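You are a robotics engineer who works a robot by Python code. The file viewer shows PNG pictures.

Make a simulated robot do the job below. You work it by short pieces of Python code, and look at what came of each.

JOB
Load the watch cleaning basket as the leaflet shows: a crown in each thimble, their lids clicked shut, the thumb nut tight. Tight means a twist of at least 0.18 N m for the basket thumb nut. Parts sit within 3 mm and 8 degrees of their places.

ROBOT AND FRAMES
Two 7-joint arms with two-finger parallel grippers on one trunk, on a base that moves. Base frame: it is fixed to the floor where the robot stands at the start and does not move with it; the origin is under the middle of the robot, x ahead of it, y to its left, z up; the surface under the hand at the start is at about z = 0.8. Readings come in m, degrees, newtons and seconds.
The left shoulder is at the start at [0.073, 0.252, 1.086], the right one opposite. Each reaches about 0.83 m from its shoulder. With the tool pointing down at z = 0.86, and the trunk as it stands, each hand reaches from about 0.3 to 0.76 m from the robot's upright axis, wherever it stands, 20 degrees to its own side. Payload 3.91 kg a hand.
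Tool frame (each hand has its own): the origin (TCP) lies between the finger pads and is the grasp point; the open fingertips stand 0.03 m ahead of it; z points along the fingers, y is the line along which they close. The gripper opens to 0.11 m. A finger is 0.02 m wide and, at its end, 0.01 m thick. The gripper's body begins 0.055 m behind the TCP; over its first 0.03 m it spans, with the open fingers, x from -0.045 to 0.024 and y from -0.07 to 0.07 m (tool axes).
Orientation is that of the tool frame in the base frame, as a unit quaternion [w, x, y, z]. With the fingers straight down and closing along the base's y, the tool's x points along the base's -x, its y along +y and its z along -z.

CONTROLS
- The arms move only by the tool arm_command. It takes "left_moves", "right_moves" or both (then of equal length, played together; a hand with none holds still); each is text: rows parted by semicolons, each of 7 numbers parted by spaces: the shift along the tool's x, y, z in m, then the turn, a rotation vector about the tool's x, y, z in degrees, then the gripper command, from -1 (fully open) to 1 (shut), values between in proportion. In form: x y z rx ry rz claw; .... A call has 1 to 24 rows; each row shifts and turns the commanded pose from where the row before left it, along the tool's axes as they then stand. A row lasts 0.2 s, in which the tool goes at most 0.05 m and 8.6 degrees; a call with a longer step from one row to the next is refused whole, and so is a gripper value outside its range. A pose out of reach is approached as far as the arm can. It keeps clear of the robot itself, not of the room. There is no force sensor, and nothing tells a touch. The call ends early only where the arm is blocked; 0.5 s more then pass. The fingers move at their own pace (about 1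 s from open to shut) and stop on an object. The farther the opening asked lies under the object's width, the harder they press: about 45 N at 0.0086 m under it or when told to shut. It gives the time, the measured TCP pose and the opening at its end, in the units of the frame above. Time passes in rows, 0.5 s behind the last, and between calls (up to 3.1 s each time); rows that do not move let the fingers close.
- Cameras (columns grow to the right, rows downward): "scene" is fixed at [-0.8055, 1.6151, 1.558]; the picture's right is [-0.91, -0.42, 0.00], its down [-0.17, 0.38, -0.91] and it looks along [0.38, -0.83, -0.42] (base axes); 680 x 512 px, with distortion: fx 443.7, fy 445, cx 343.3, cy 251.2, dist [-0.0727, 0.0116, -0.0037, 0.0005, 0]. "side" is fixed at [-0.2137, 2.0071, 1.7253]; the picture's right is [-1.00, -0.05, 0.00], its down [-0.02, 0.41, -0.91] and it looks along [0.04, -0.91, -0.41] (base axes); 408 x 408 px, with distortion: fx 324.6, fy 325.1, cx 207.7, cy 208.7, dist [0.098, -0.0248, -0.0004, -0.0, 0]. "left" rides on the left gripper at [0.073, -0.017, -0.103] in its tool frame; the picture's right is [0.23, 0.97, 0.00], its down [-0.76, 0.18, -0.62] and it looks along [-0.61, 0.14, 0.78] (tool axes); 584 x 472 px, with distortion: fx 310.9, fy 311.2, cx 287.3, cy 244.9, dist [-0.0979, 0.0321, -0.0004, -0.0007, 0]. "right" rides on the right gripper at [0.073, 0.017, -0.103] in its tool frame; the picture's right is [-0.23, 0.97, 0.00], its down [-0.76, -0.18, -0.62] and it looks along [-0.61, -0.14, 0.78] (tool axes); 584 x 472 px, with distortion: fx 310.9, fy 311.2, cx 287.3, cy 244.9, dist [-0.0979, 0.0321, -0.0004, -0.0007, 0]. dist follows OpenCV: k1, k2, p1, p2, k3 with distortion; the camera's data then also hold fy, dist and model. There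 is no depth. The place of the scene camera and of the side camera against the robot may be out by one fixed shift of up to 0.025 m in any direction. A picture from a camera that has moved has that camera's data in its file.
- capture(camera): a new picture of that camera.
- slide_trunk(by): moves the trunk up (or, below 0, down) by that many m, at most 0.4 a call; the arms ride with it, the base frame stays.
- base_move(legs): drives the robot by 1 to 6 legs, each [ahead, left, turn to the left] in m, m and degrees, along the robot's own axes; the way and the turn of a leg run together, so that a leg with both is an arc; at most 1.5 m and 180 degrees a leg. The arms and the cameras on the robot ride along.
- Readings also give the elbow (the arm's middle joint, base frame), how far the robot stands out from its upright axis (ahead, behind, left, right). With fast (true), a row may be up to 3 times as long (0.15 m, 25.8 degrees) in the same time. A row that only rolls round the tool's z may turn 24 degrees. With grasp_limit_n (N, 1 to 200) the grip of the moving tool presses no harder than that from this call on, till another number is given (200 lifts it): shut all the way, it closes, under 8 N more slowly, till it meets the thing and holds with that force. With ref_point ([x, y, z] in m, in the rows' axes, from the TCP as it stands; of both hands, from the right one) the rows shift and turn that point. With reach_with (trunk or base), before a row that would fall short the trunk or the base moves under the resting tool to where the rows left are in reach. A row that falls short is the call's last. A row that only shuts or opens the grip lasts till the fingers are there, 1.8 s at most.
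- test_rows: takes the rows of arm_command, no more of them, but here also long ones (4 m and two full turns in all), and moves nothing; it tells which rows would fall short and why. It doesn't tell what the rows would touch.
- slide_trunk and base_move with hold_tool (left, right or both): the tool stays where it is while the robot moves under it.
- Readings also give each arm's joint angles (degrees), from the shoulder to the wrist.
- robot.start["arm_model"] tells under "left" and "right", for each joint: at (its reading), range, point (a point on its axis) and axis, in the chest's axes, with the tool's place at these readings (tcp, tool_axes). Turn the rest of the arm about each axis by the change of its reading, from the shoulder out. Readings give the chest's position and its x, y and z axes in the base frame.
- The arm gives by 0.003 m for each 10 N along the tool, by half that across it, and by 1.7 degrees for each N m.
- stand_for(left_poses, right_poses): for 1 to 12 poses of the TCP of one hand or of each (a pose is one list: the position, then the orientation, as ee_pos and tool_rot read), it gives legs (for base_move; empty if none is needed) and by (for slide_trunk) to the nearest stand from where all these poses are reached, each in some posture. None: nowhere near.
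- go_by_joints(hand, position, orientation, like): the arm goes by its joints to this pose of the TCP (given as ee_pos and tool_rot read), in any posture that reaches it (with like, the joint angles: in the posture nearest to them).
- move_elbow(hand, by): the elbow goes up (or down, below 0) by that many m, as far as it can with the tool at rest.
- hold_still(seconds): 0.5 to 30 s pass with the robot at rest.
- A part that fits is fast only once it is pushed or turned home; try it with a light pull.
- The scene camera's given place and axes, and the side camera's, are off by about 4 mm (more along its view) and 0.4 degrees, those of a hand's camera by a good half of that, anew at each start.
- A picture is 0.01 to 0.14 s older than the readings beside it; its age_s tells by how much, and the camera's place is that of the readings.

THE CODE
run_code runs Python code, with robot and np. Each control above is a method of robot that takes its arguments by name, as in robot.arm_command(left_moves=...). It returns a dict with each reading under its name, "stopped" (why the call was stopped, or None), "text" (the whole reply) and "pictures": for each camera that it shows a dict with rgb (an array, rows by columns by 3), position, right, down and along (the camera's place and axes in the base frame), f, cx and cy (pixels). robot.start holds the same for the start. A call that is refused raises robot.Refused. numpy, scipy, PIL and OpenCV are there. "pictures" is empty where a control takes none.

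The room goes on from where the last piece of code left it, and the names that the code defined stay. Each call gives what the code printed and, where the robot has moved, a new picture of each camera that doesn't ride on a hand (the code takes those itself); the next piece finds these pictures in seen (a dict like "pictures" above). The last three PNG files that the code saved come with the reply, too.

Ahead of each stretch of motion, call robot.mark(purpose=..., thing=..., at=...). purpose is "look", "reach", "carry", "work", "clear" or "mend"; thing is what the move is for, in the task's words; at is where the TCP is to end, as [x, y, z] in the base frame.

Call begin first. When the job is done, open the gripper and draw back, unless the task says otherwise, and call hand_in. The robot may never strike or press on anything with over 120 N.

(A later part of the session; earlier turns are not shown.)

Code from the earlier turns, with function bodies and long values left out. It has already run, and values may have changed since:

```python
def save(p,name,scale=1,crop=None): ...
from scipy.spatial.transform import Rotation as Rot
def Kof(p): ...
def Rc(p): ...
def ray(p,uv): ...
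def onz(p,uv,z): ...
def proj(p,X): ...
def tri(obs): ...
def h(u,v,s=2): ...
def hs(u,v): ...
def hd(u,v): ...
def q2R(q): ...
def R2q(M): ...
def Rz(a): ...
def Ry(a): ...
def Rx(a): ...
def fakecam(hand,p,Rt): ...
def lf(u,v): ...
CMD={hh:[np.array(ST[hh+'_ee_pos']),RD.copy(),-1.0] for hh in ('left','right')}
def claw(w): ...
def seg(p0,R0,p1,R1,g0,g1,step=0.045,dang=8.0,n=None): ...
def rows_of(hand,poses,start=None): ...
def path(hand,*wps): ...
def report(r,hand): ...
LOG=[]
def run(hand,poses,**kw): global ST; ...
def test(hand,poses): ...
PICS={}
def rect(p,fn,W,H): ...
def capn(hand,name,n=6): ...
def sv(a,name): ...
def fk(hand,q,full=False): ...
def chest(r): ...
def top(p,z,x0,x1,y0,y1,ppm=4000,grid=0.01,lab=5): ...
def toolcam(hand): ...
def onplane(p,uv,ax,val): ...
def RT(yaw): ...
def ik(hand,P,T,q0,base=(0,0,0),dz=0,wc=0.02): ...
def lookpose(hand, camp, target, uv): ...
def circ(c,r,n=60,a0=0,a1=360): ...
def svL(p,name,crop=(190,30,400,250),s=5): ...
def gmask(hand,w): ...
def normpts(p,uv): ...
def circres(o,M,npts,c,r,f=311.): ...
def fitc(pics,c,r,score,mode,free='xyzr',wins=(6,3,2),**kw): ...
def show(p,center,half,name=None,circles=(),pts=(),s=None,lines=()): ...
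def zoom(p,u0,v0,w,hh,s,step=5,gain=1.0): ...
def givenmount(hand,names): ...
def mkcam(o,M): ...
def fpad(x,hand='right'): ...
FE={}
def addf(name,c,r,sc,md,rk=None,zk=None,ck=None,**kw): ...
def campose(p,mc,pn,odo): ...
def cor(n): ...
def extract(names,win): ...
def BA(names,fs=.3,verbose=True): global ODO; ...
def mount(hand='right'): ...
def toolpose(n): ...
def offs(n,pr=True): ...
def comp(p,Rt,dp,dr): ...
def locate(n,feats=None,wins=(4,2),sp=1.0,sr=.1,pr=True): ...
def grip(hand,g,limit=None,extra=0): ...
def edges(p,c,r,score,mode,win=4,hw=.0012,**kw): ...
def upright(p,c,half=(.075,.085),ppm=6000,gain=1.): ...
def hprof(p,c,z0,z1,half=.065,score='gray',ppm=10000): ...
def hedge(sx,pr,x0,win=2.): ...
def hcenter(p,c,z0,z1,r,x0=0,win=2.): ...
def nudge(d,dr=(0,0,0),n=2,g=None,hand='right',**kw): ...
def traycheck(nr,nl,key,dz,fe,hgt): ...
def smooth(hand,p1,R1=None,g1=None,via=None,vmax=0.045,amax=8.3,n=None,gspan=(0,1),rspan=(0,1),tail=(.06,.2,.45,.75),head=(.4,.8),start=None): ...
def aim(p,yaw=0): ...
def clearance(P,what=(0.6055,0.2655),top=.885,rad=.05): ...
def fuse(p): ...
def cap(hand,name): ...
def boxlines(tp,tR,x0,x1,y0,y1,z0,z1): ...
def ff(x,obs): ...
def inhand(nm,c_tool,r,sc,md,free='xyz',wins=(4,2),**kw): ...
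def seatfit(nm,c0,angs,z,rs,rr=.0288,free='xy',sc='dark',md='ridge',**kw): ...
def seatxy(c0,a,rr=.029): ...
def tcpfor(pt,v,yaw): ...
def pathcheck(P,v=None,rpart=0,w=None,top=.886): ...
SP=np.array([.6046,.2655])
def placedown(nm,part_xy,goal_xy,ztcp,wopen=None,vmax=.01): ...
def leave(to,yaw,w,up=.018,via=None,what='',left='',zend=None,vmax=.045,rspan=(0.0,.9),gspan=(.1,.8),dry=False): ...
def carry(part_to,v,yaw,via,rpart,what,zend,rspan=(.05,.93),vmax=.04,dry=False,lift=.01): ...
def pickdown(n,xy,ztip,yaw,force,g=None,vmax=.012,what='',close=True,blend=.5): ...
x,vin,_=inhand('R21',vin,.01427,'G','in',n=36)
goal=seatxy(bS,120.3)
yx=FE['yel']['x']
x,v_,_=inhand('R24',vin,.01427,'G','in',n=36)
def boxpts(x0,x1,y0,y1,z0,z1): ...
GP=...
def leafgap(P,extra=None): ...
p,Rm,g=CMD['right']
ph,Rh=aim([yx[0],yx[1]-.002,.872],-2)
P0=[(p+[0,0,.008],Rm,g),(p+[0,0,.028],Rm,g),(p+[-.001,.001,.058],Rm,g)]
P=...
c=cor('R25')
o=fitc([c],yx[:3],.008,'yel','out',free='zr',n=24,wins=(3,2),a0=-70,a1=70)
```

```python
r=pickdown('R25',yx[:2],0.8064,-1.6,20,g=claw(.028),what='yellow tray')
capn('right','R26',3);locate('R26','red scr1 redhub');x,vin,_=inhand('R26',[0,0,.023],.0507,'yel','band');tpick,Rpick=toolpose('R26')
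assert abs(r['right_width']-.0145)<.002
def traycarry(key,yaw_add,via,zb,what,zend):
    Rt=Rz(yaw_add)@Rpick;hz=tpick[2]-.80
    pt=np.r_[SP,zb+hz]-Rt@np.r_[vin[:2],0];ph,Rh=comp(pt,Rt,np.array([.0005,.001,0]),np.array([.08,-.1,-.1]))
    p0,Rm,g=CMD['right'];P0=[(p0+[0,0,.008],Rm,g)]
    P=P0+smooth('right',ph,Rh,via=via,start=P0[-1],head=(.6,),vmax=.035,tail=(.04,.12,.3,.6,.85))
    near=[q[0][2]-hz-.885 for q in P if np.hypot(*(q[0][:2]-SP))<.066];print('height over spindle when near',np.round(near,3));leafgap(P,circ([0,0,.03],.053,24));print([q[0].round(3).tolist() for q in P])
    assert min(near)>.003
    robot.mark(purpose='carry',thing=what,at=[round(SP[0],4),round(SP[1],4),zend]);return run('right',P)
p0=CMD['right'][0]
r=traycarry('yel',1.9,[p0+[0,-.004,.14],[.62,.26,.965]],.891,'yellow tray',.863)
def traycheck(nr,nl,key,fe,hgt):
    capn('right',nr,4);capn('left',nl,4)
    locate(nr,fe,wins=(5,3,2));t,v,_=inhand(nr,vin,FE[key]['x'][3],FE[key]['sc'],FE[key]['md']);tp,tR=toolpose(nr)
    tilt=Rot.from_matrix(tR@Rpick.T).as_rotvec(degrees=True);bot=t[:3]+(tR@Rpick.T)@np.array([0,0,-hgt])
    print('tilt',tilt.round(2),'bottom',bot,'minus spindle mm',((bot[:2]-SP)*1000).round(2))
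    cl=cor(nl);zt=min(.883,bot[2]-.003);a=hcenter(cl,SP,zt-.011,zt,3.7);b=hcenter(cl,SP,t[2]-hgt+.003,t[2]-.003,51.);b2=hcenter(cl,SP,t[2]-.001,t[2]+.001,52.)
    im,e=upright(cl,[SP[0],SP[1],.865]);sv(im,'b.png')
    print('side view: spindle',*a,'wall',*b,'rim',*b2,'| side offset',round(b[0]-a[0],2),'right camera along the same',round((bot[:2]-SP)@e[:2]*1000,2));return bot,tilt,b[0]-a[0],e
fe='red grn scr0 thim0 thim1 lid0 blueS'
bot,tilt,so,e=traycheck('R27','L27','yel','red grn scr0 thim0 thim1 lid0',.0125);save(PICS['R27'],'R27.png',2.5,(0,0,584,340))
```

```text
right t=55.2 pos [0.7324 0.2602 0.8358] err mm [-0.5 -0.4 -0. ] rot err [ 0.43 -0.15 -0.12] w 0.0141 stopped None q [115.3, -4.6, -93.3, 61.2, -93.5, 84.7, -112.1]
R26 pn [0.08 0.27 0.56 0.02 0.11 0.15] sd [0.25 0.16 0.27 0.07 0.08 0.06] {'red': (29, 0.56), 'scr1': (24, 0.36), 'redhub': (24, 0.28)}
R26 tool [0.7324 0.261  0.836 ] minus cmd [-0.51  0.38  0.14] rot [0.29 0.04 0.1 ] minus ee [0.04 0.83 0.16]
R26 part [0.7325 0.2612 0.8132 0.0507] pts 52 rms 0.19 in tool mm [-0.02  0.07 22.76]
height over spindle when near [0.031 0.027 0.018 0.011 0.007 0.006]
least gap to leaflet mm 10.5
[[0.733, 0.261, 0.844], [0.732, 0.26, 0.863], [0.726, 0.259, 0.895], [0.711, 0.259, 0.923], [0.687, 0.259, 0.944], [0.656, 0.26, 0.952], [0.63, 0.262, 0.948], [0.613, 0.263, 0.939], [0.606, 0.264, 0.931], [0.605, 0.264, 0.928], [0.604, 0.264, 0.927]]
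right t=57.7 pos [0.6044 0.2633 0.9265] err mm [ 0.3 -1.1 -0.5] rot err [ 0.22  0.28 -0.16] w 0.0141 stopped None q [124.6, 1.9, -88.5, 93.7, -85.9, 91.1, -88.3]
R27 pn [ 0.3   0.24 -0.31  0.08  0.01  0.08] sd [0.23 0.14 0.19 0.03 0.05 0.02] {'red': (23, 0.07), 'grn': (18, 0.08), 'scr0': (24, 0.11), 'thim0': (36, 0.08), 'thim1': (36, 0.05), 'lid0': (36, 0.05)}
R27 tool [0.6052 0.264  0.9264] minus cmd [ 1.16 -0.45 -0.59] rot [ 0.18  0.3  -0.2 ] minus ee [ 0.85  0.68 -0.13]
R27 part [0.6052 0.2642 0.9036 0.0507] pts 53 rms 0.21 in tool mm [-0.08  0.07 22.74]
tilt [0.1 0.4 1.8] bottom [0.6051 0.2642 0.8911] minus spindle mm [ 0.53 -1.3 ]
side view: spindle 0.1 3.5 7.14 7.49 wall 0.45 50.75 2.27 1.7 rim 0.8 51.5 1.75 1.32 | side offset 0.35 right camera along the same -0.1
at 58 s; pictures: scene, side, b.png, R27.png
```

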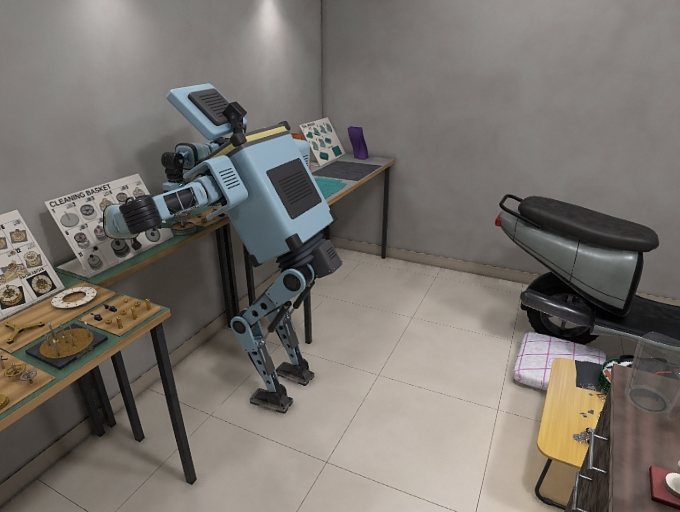

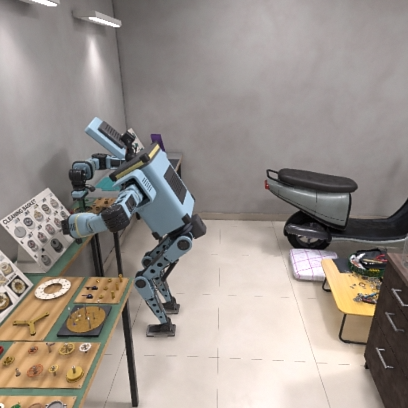

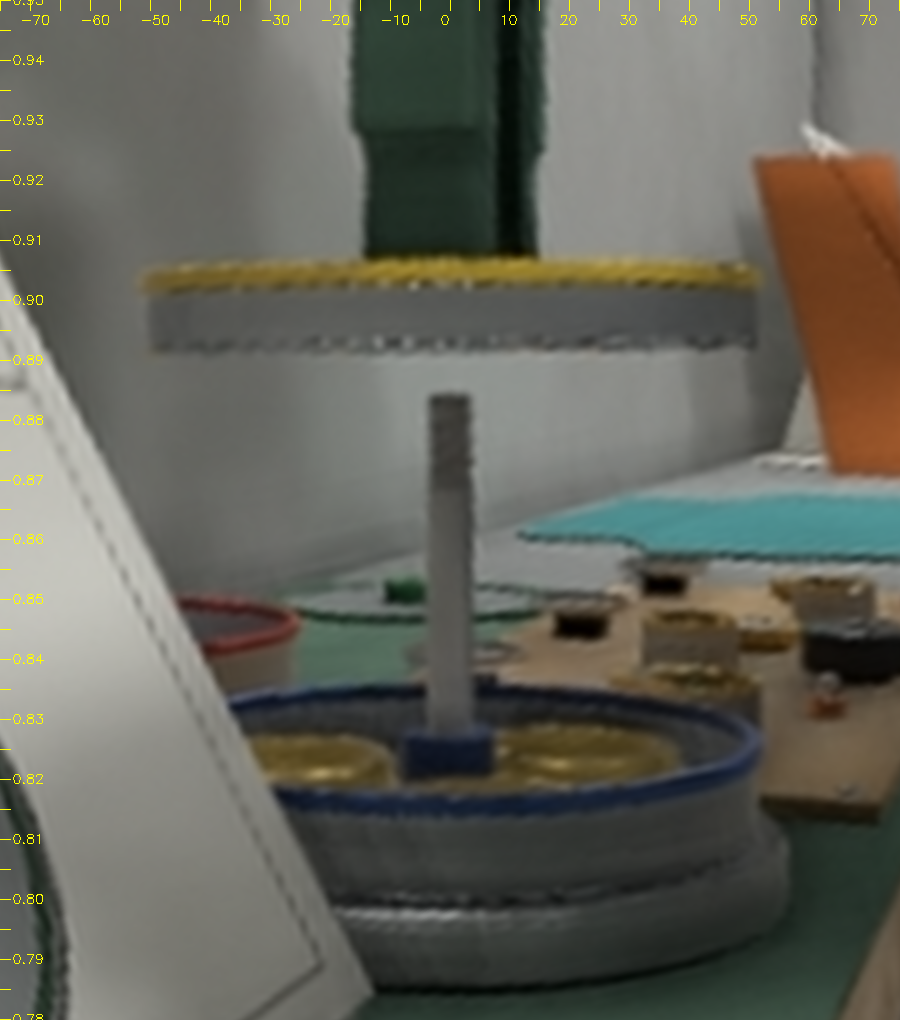

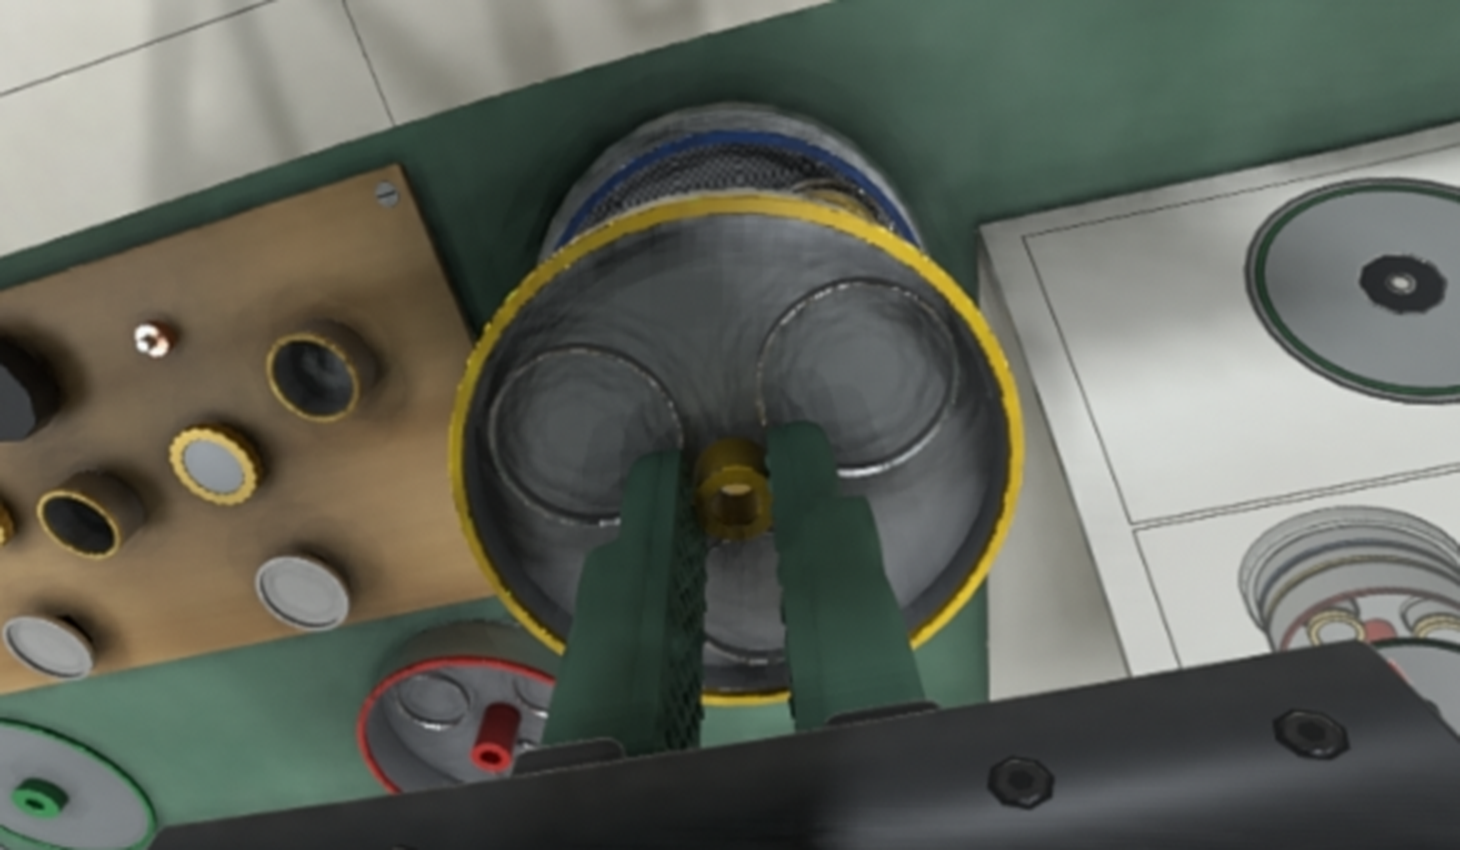

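```python
SP=np.array([.6046,.2656])
r=nudge([-.45,1.4,-4.3],(-.05,-.3,0),n=3)
bot,tilt,so,e=traycheck('R28','L28','yel','red grn scr0 thim0 thim1 lid0',.0125)
```

```text
right t=58.6 pos [0.6039 0.2657 0.9218] err mm [ 0.3 -0.1 -0.9] rot err [-0.19  0.   -0.27] w 0.0141 stopped None q [124.4, 1.5, -89.0, 94.0, -86.7, 90.8, -87.7]
R28 pn [-0.2  -0.    0.02 -0.02 -0.03  0.06] sd [0.22 0.14 0.19 0.03 0.05 0.03] {'red': (23, 0.04), 'grn': (19, 0.08), 'scr0': (24, 0.15), 'thim0': (36, 0.06), 'thim1': (35, 0.09), 'lid0': (36, 0.07)}
R28 tool [0.6043 0.2655 0.922 ] minus cmd [ 0.69 -0.32 -0.61] rot [-0.02 -0.07 -0.23] minus ee [ 0.42 -0.19  0.25]
R28 part [0.6045 0.2656 0.8995 0.0507] pts 53 rms 0.22 in tool mm [-0.01  0.06 22.59]
tilt [-0.16 -0.26  1.77] bottom [0.6046 0.2656 0.887 ] minus spindle mm [-0.05 -0.04]
side view: spindle -0.3 3.5 7.58 7.6 wall 0.3 51.0 2.3 1.22 rim 0.55 52.05 1.96 1.25 | side offset 0.6 right camera along the same 0.06
at 59 s; pictures: scene, side, b.png
```

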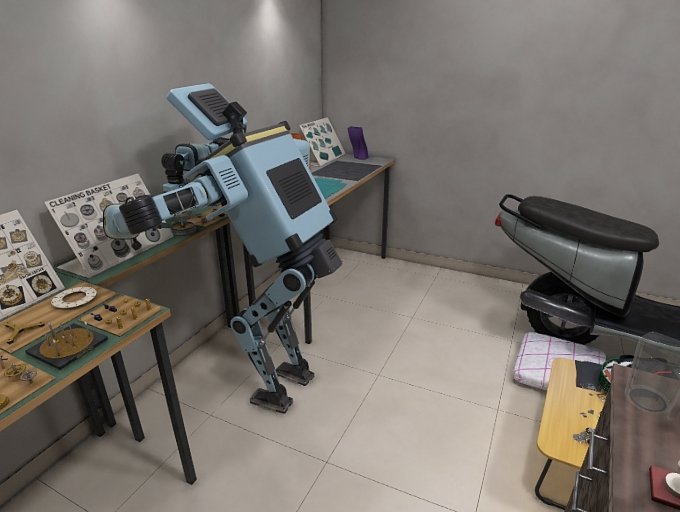

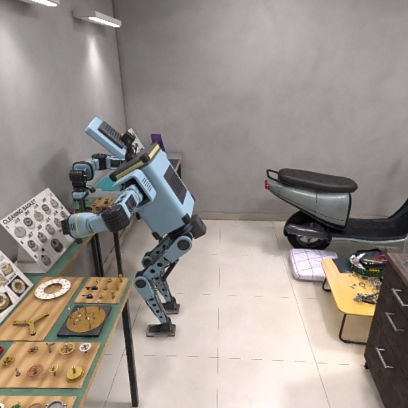

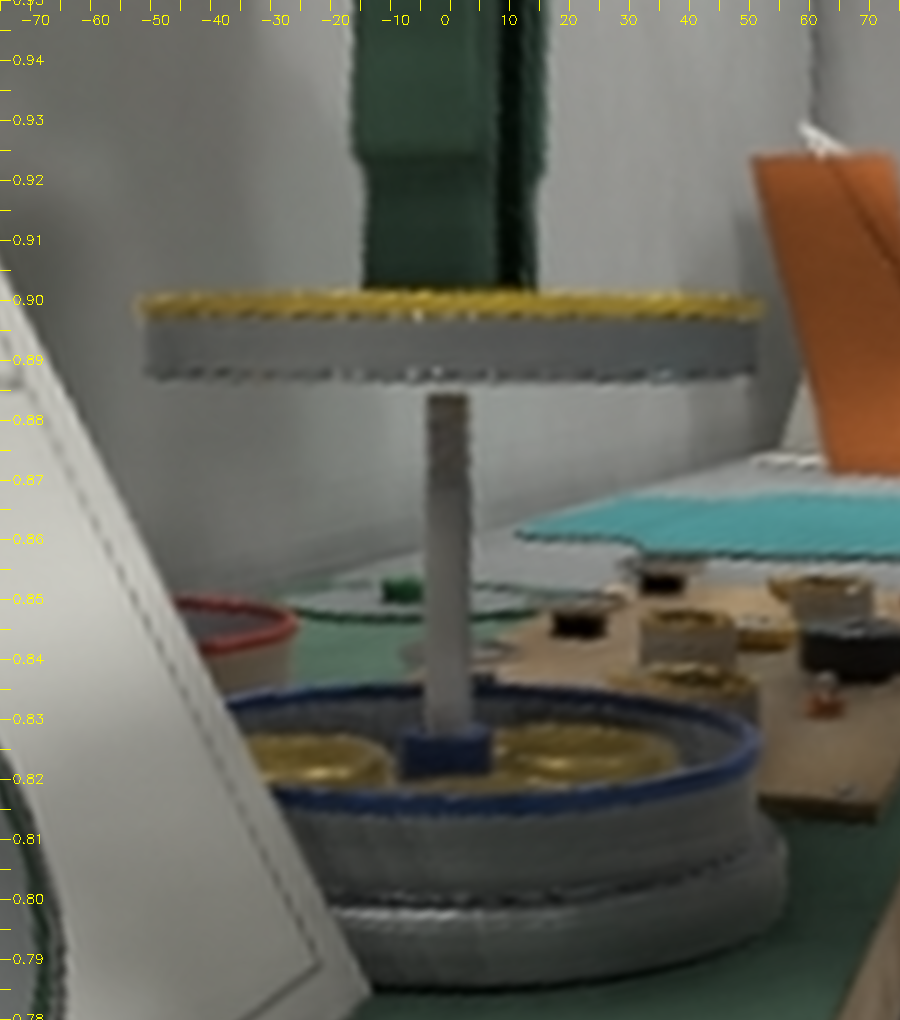

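```python
def thread(dxy,key,zb_now,zb_end,tag,fe1,fe2):
    p,Rm,g=CMD['right'];d=np.r_[np.array(dxy)/1000,0]
    r=run('right',path('right',dict(p=p+d+[0,0,-.001],n=1),dict(p=p+d+[0,0,-.008],n=2)))
    capn('right',tag+'a',2);dp,dr=locate(tag+'a',fe1,pr=False);t,v,_=inhand(tag+'a',vin,FE[key]['x'][3],FE[key]['sc'],FE[key]['md']);print('offset',(dp*1000).round(2),'centre',((t[:2]-SP)*1000).round(2))
    assert dp[2]<.0016 and abs(v[2]-vin[2])<.0012,'blocked'
    p1=CMD['right'][0];dd=np.r_[(SP-t[:2])*.7,zb_end-zb_now+.008]
    r=run('right',smooth('right',p1+dd,via=[p1+np.r_[dd[:2],-.005]],vmax=.012,tail=(.1,.35,.7)))
    capn('right',tag,3);capn('left','L'+tag[1:],3);locate(tag,fe2);t,v,_=inhand(tag,vin,FE[key]['x'][3],FE[key]['sc'],FE[key]['md']);print('centre',((t[:2]-SP)*1000).round(2))
    sv(upright(cor('L'+tag[1:]),[SP[0],SP[1],.85],(.075,.06),8000)[0],'b.png');save(PICS[tag],'a.png',2.5,(0,0,584,340));return t
t=thread([.3,0],'yel',.887,.8280,'R29','red grn scr0 thim0 thim1 lid0','scr0 scr1 thim0 lid0 thim1')
```

```text
right t=59.6 pos [0.604  0.2672 0.9133] err mm [ 0.1  1.4 -1.4] rot err [-0.19  0.12 -0.16] w 0.0141 stopped None q [123.7, 1.4, -89.6, 93.9, -87.4, 90.2, -87.8]
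R29a part [0.6048 0.2661 0.8914 0.0507] pts 53 rms 0.23 in tool mm [-0.01  0.06 22.61]
offset [ 0.7   0.21 -0.64] centre [0.21 0.53]
right t=61.2 pos [0.6048 0.266  0.8623] err mm [ 1.   0.5 -1.4] rot err [ 0.04 -0.11 -0.16] w 0.0141 stopped None q [119.3, 1.3, -93.7, 93.8, -92.2, 86.3, -87.7]
R29 pn [-0.3  -0.03  0.98 -0.03  0.    0.03] sd [0.21 0.14 0.24 0.05 0.06 0.04] {'scr0': (24, 0.17), 'scr1': (24, 0.09), 'thim0': (36, 0.1), 'lid0': (36, 0.07)}
R29 tool [0.6044 0.2657 0.8633] minus cmd [ 0.57  0.21 -0.4 ] rot [ 0.06 -0.06 -0.18] minus ee [-0.44 -0.33  0.97]
R29 part [0.6045 0.2658 0.8406 0.0507] pts 53 rms 0.17 in tool mm [-0.03  0.11 22.66]
centre [-0.06  0.23]
at 61 s; pictures: scene, side, b.png, a.png
```

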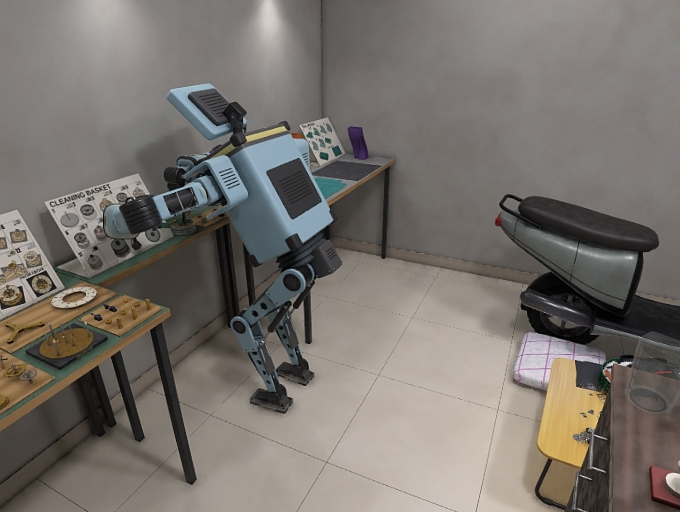

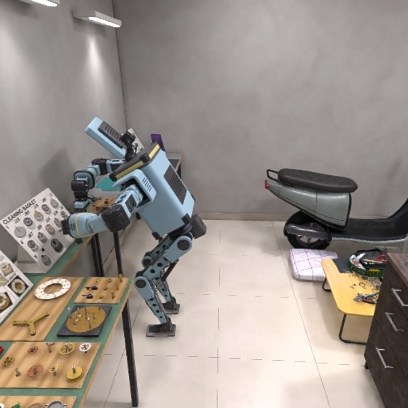

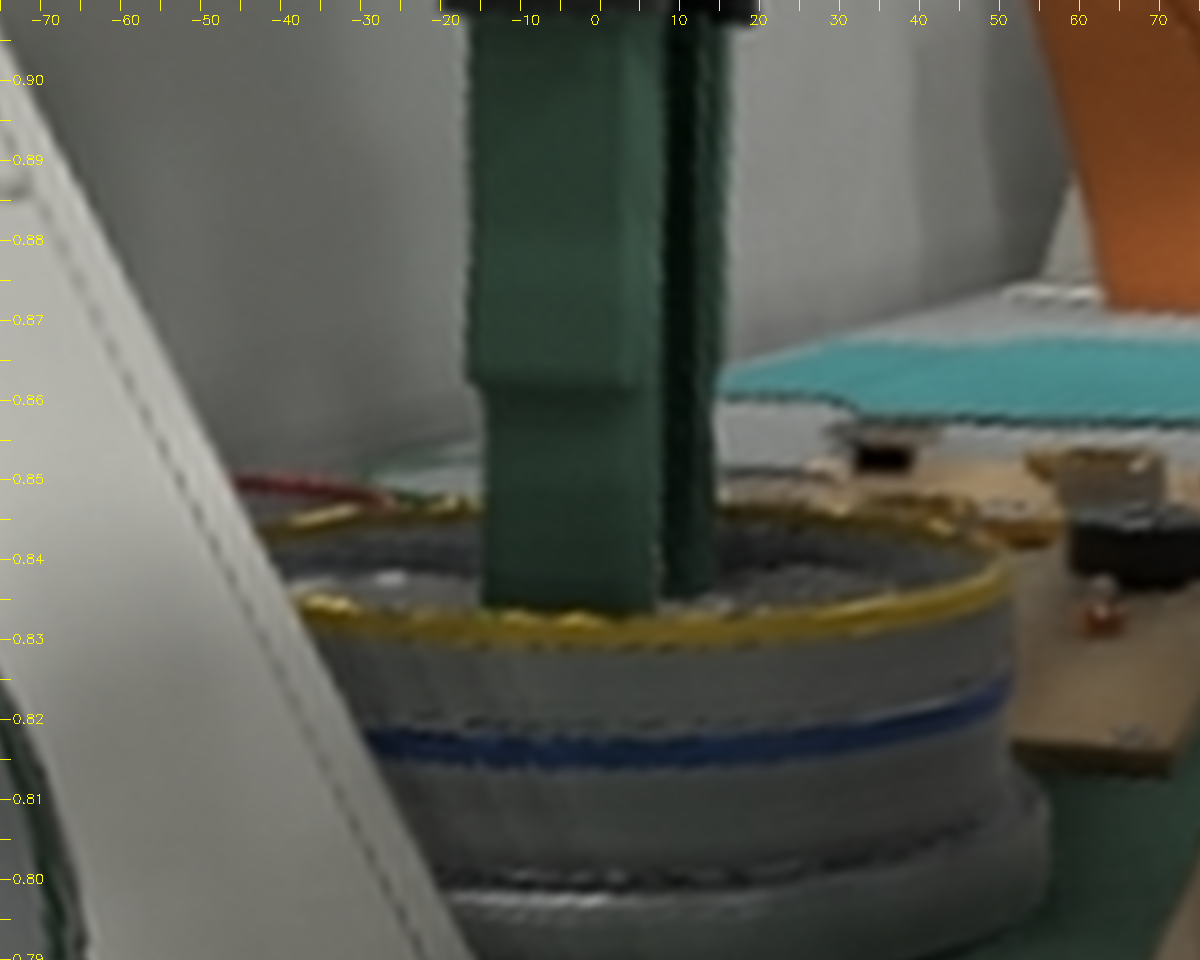

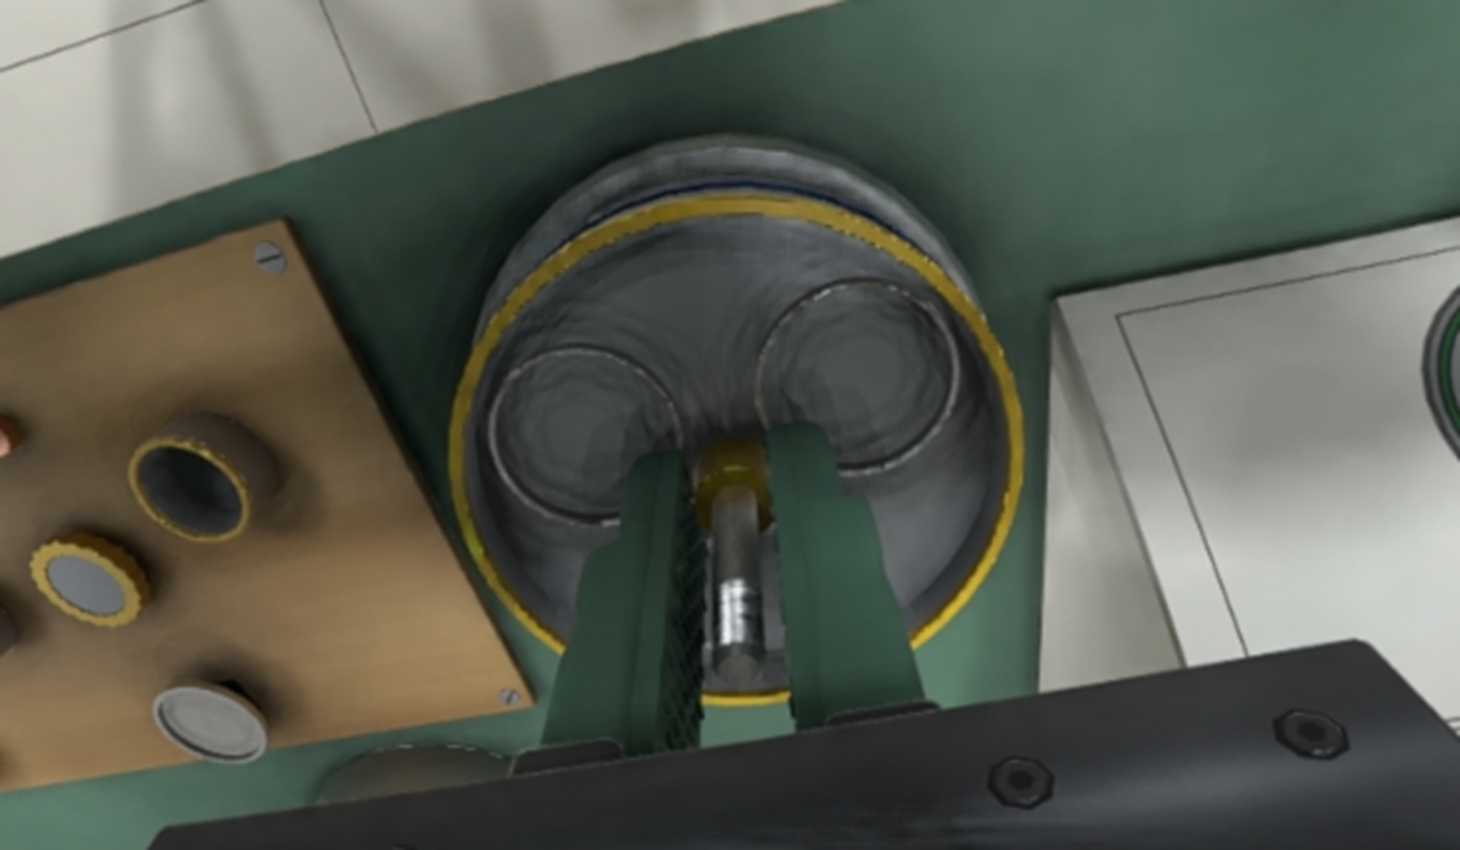

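```python
addf('yelS',t[:3],.0507,'yel','band',rk='rim')
for k,pn in(('disc0',['R11','R15','R13','R14','R29','R10']),('disc1',['R2','R3','R15','R19','R11']),('disc2',['R19','R20','R15','R1'])):
    o=fitc([cor(n) for n in pn],FE[k]['x'][:3],.0163,'B','out',wins=(4,2),n=48);FE[k]['x']=o[0];print(k,o[0],o[2])
d0=FE['disc0']['x']
ims=[show(cor(n),d0[:3],45,s=7,circles=[d0]) for n in('R14','R15')]+[show(cor('R11'),FE['disc1']['x'][:3],45,s=7,circles=[FE['disc1']['x']])]
sv(np.hstack(ims),'a.png')
sv(upright(cor('L6'),np.r_[d0[:2],.815],(.035,.02),20000,1.5)[0],'b.png')
ys=seatfit('R29',t,(120,240),.8315,.0175,free='xyr')
sv(np.hstack([show(cor('R17'),np.r_[seatxy(yx,238),.803],40,s=9),show(cor('R21'),np.r_[seatxy(yx,118),.803],40,s=9)]),'c.png')
```

```text
disc0 [0.656  0.1004 0.8171 0.0161] 0.27371216923228614
disc1 [ 0.6562 -0.0136  0.8169  0.0161] 0.2883861292318523
disc2 [ 0.6563 -0.1277  0.8168  0.0161] 0.13438588376517094
R29 seat 120 [0.5896 0.2904 0.8315 0.0174] r 28.8 ang 121.3 47 0.28
R29 seat 240 [0.5898 0.2412 0.8315 0.0175] r 28.7 ang 239.1 44 0.32
at 61 s; pictures: a.png, b.png, c.png
```

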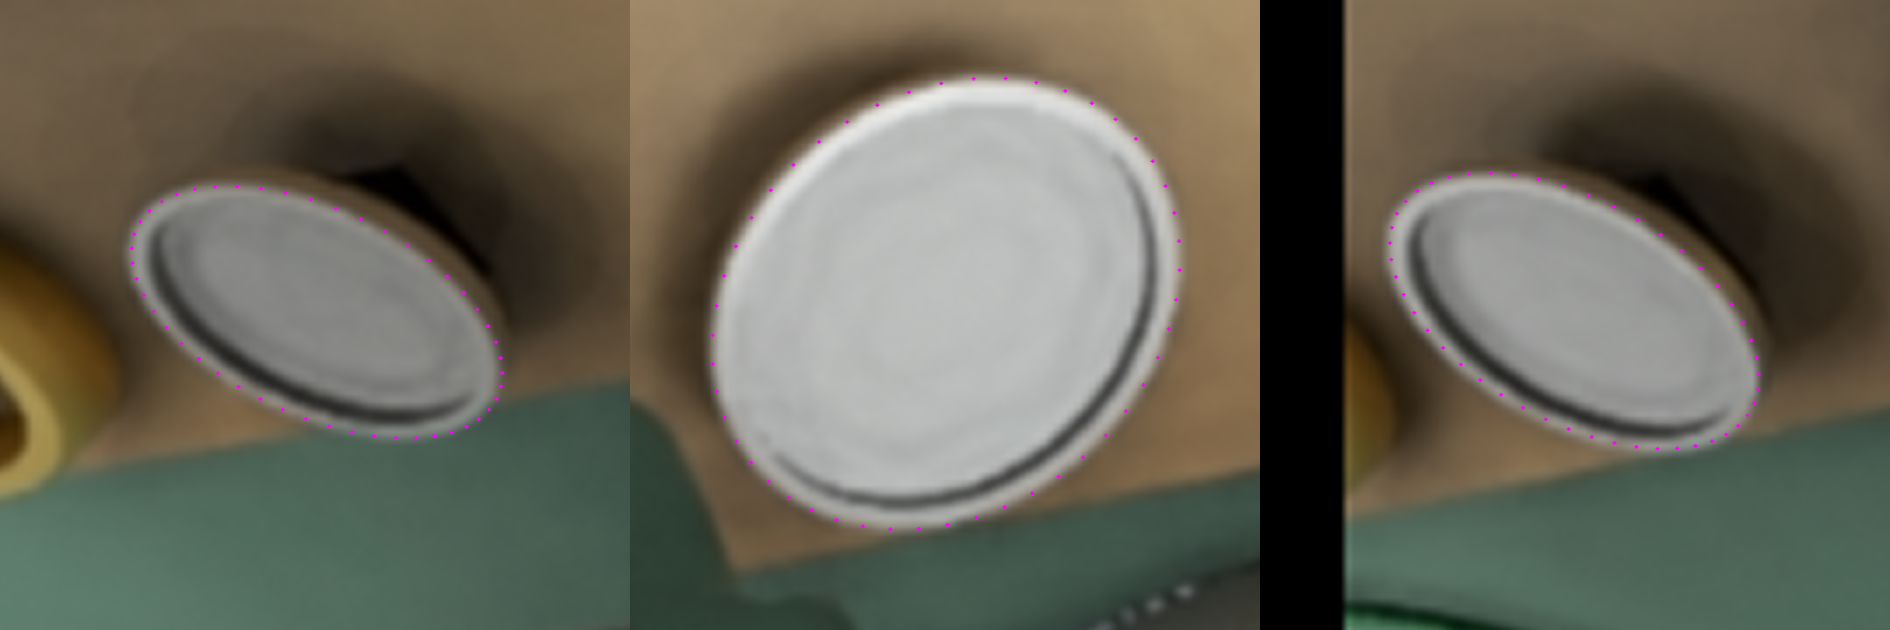

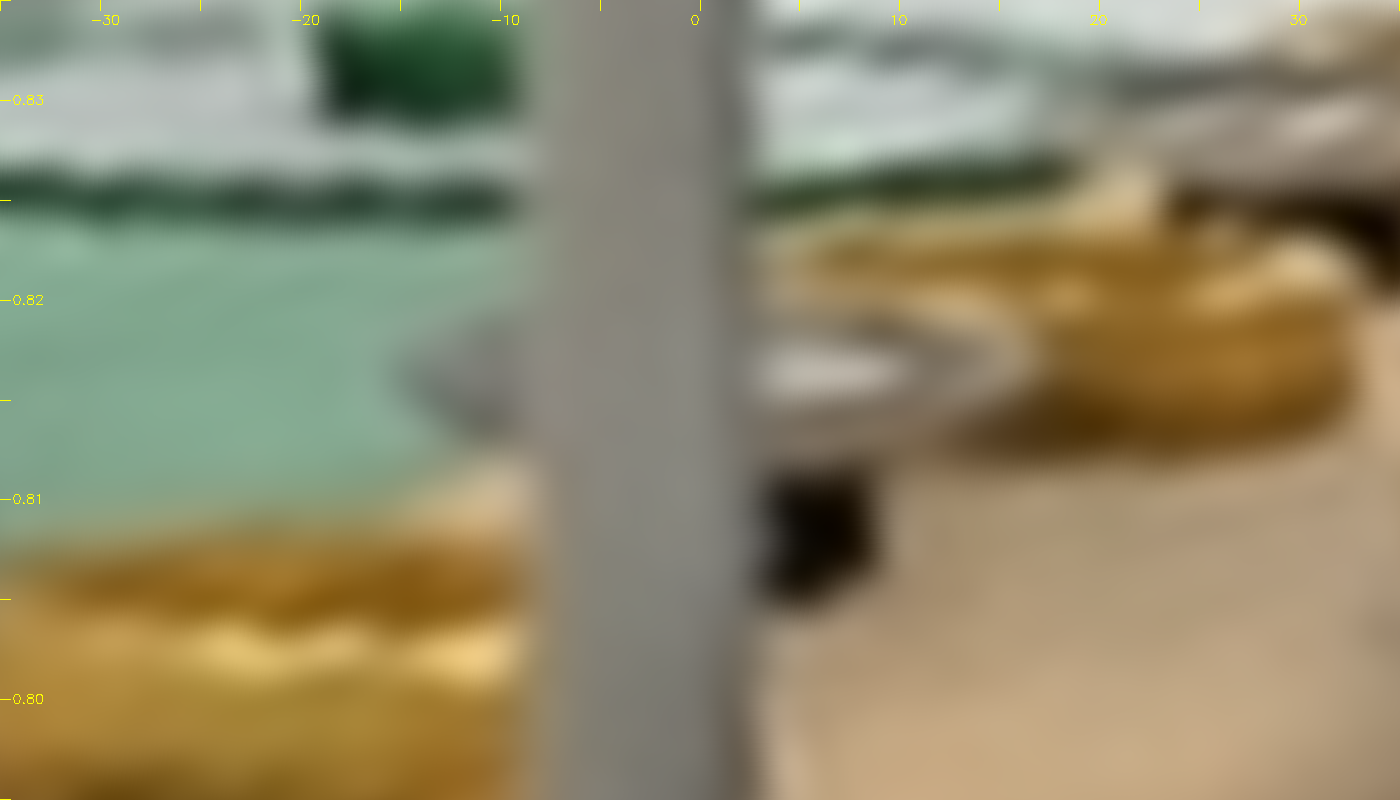

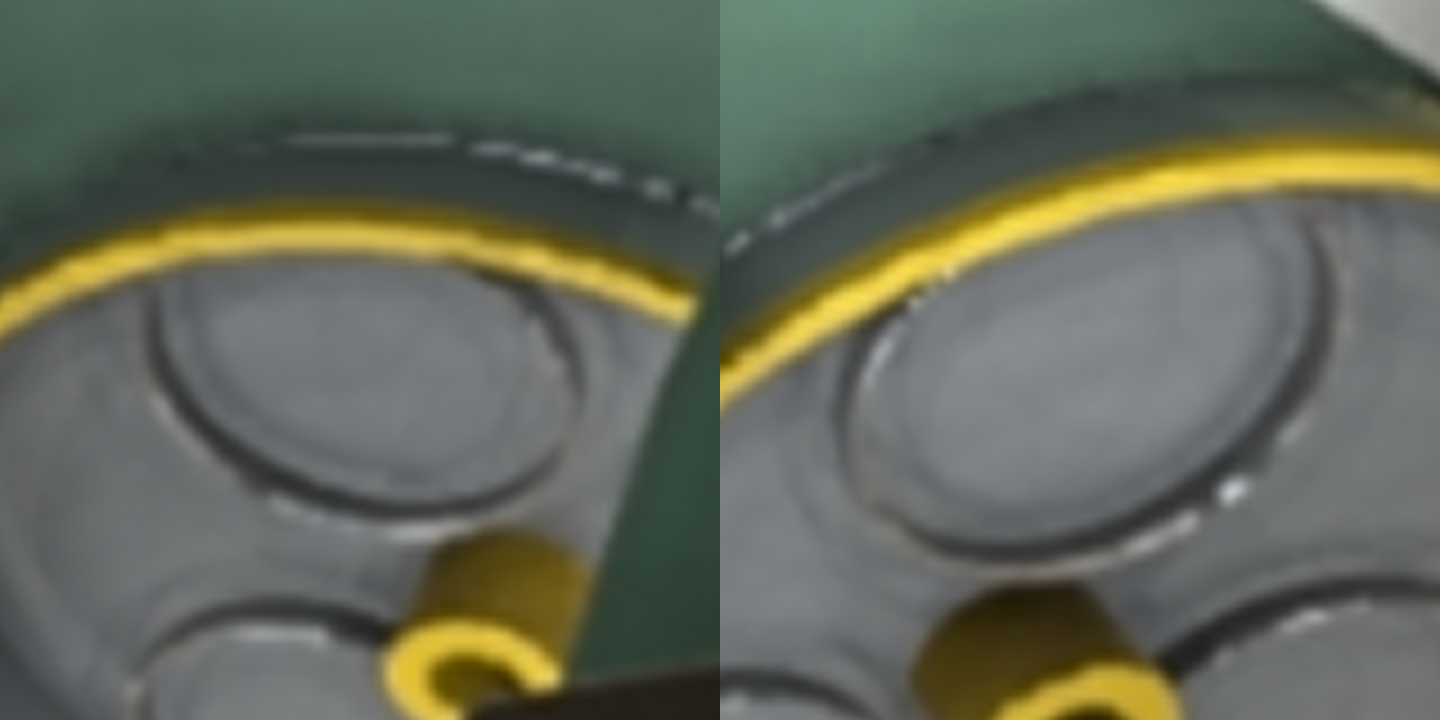

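```python
def leavehub(to,yaw,w,what,zend,left,wopen=.034):
    p,Rm,g=CMD['right'];go=claw(wopen)
    robot.mark(purpose='clear',thing=left,at=[round(p[0],4),round(p[1],4),0.92])
    r=run('right',[(p,Rm,go)])
    ph,Rh=aim(to,yaw);z1=max(p[2]+.012,.905)
    P=[(p+[0,0,.012],Rm,go)]
    if z1>p[2]+.02: P+=[(np.r_[p[:2],z1],Rm,go)]
    P+=smooth('right',ph,Rh,claw(w),via=[np.r_[p[:2],.965],[ph[0],ph[1]+.01*np.sign(p[1]-ph[1]),.95]],start=P[-1],head=(.8,),vmax=.04,gspan=(.15,.8))
    gap=pathcheck(P);leafgap(P);print([q[0].round(3).tolist() for q in P]);assert gap>.003
    robot.mark(purpose='reach',thing=what,at=[round(to[0],4),round(to[1],4),zend]);return run('right',P)
d0=FE['disc0']['x']
r=leavehub([d0[0]-.003,d0[1],.862],0,.044,'first disc',.843,'yellow tray')
capn('right','R30',3);locate('R30','yelS red grn thim0 thim1 lid0 lid1 disc0 disc1 scr1');save(PICS['R30'],'R30.png',2.5,(0,0,584,340))
```

```text
right t=61.7 pos [0.6048 0.2661 0.8623] err mm [ 1.   0.6 -1.4] rot err [ 0.04  0.   -0.16] w 0.0342 stopped None q [119.3, 1.3, -93.6, 93.8, -92.1, 86.4, -87.7]
rows 11 least gap to spindle mm 5.2
least gap to leaflet mm 25.6
[[0.604, 0.265, 0.876], [0.604, 0.265, 0.905], [0.608, 0.253, 0.93], [0.618, 0.22, 0.941], [0.628, 0.185, 0.939], [0.638, 0.152, 0.928], [0.647, 0.123, 0.908], [0.651, 0.107, 0.887], [0.652, 0.101, 0.871], [0.652, 0.1, 0.864], [0.653, 0.099, 0.862]]
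right t=64.2 pos [0.6517 0.0999 0.8612] err mm [-0.8  0.5 -0.8] rot err [0.05 0.   0.08] w 0.0432 stopped None q [117.8, 28.2, -92.2, 106.3, -93.6, 87.2, -102.1]
R30 pn [ 1.72 -0.41  0.24  0.03  0.22 -0.01] sd [0.1  0.07 0.06 0.02 0.04 0.01] {'red': (15, 0.1), 'grn': (38, 0.39), 'thim0': (17, 0.06), 'thim1': (36, 0.16), 'lid0': (36, 0.39), 'lid1': (36, 0.29), 'disc0': (34, 0.2), 'disc1': (36, 0.09), 'scr1': (24, 0.22)}
R30 tool [0.6529 0.0993 0.8614] minus cmd [ 0.41 -0.1  -0.63] rot [0.15 0.17 0.2 ] minus ee [ 1.22 -0.61  0.17]
at 64 s; pictures: scene, side, R30.png
```

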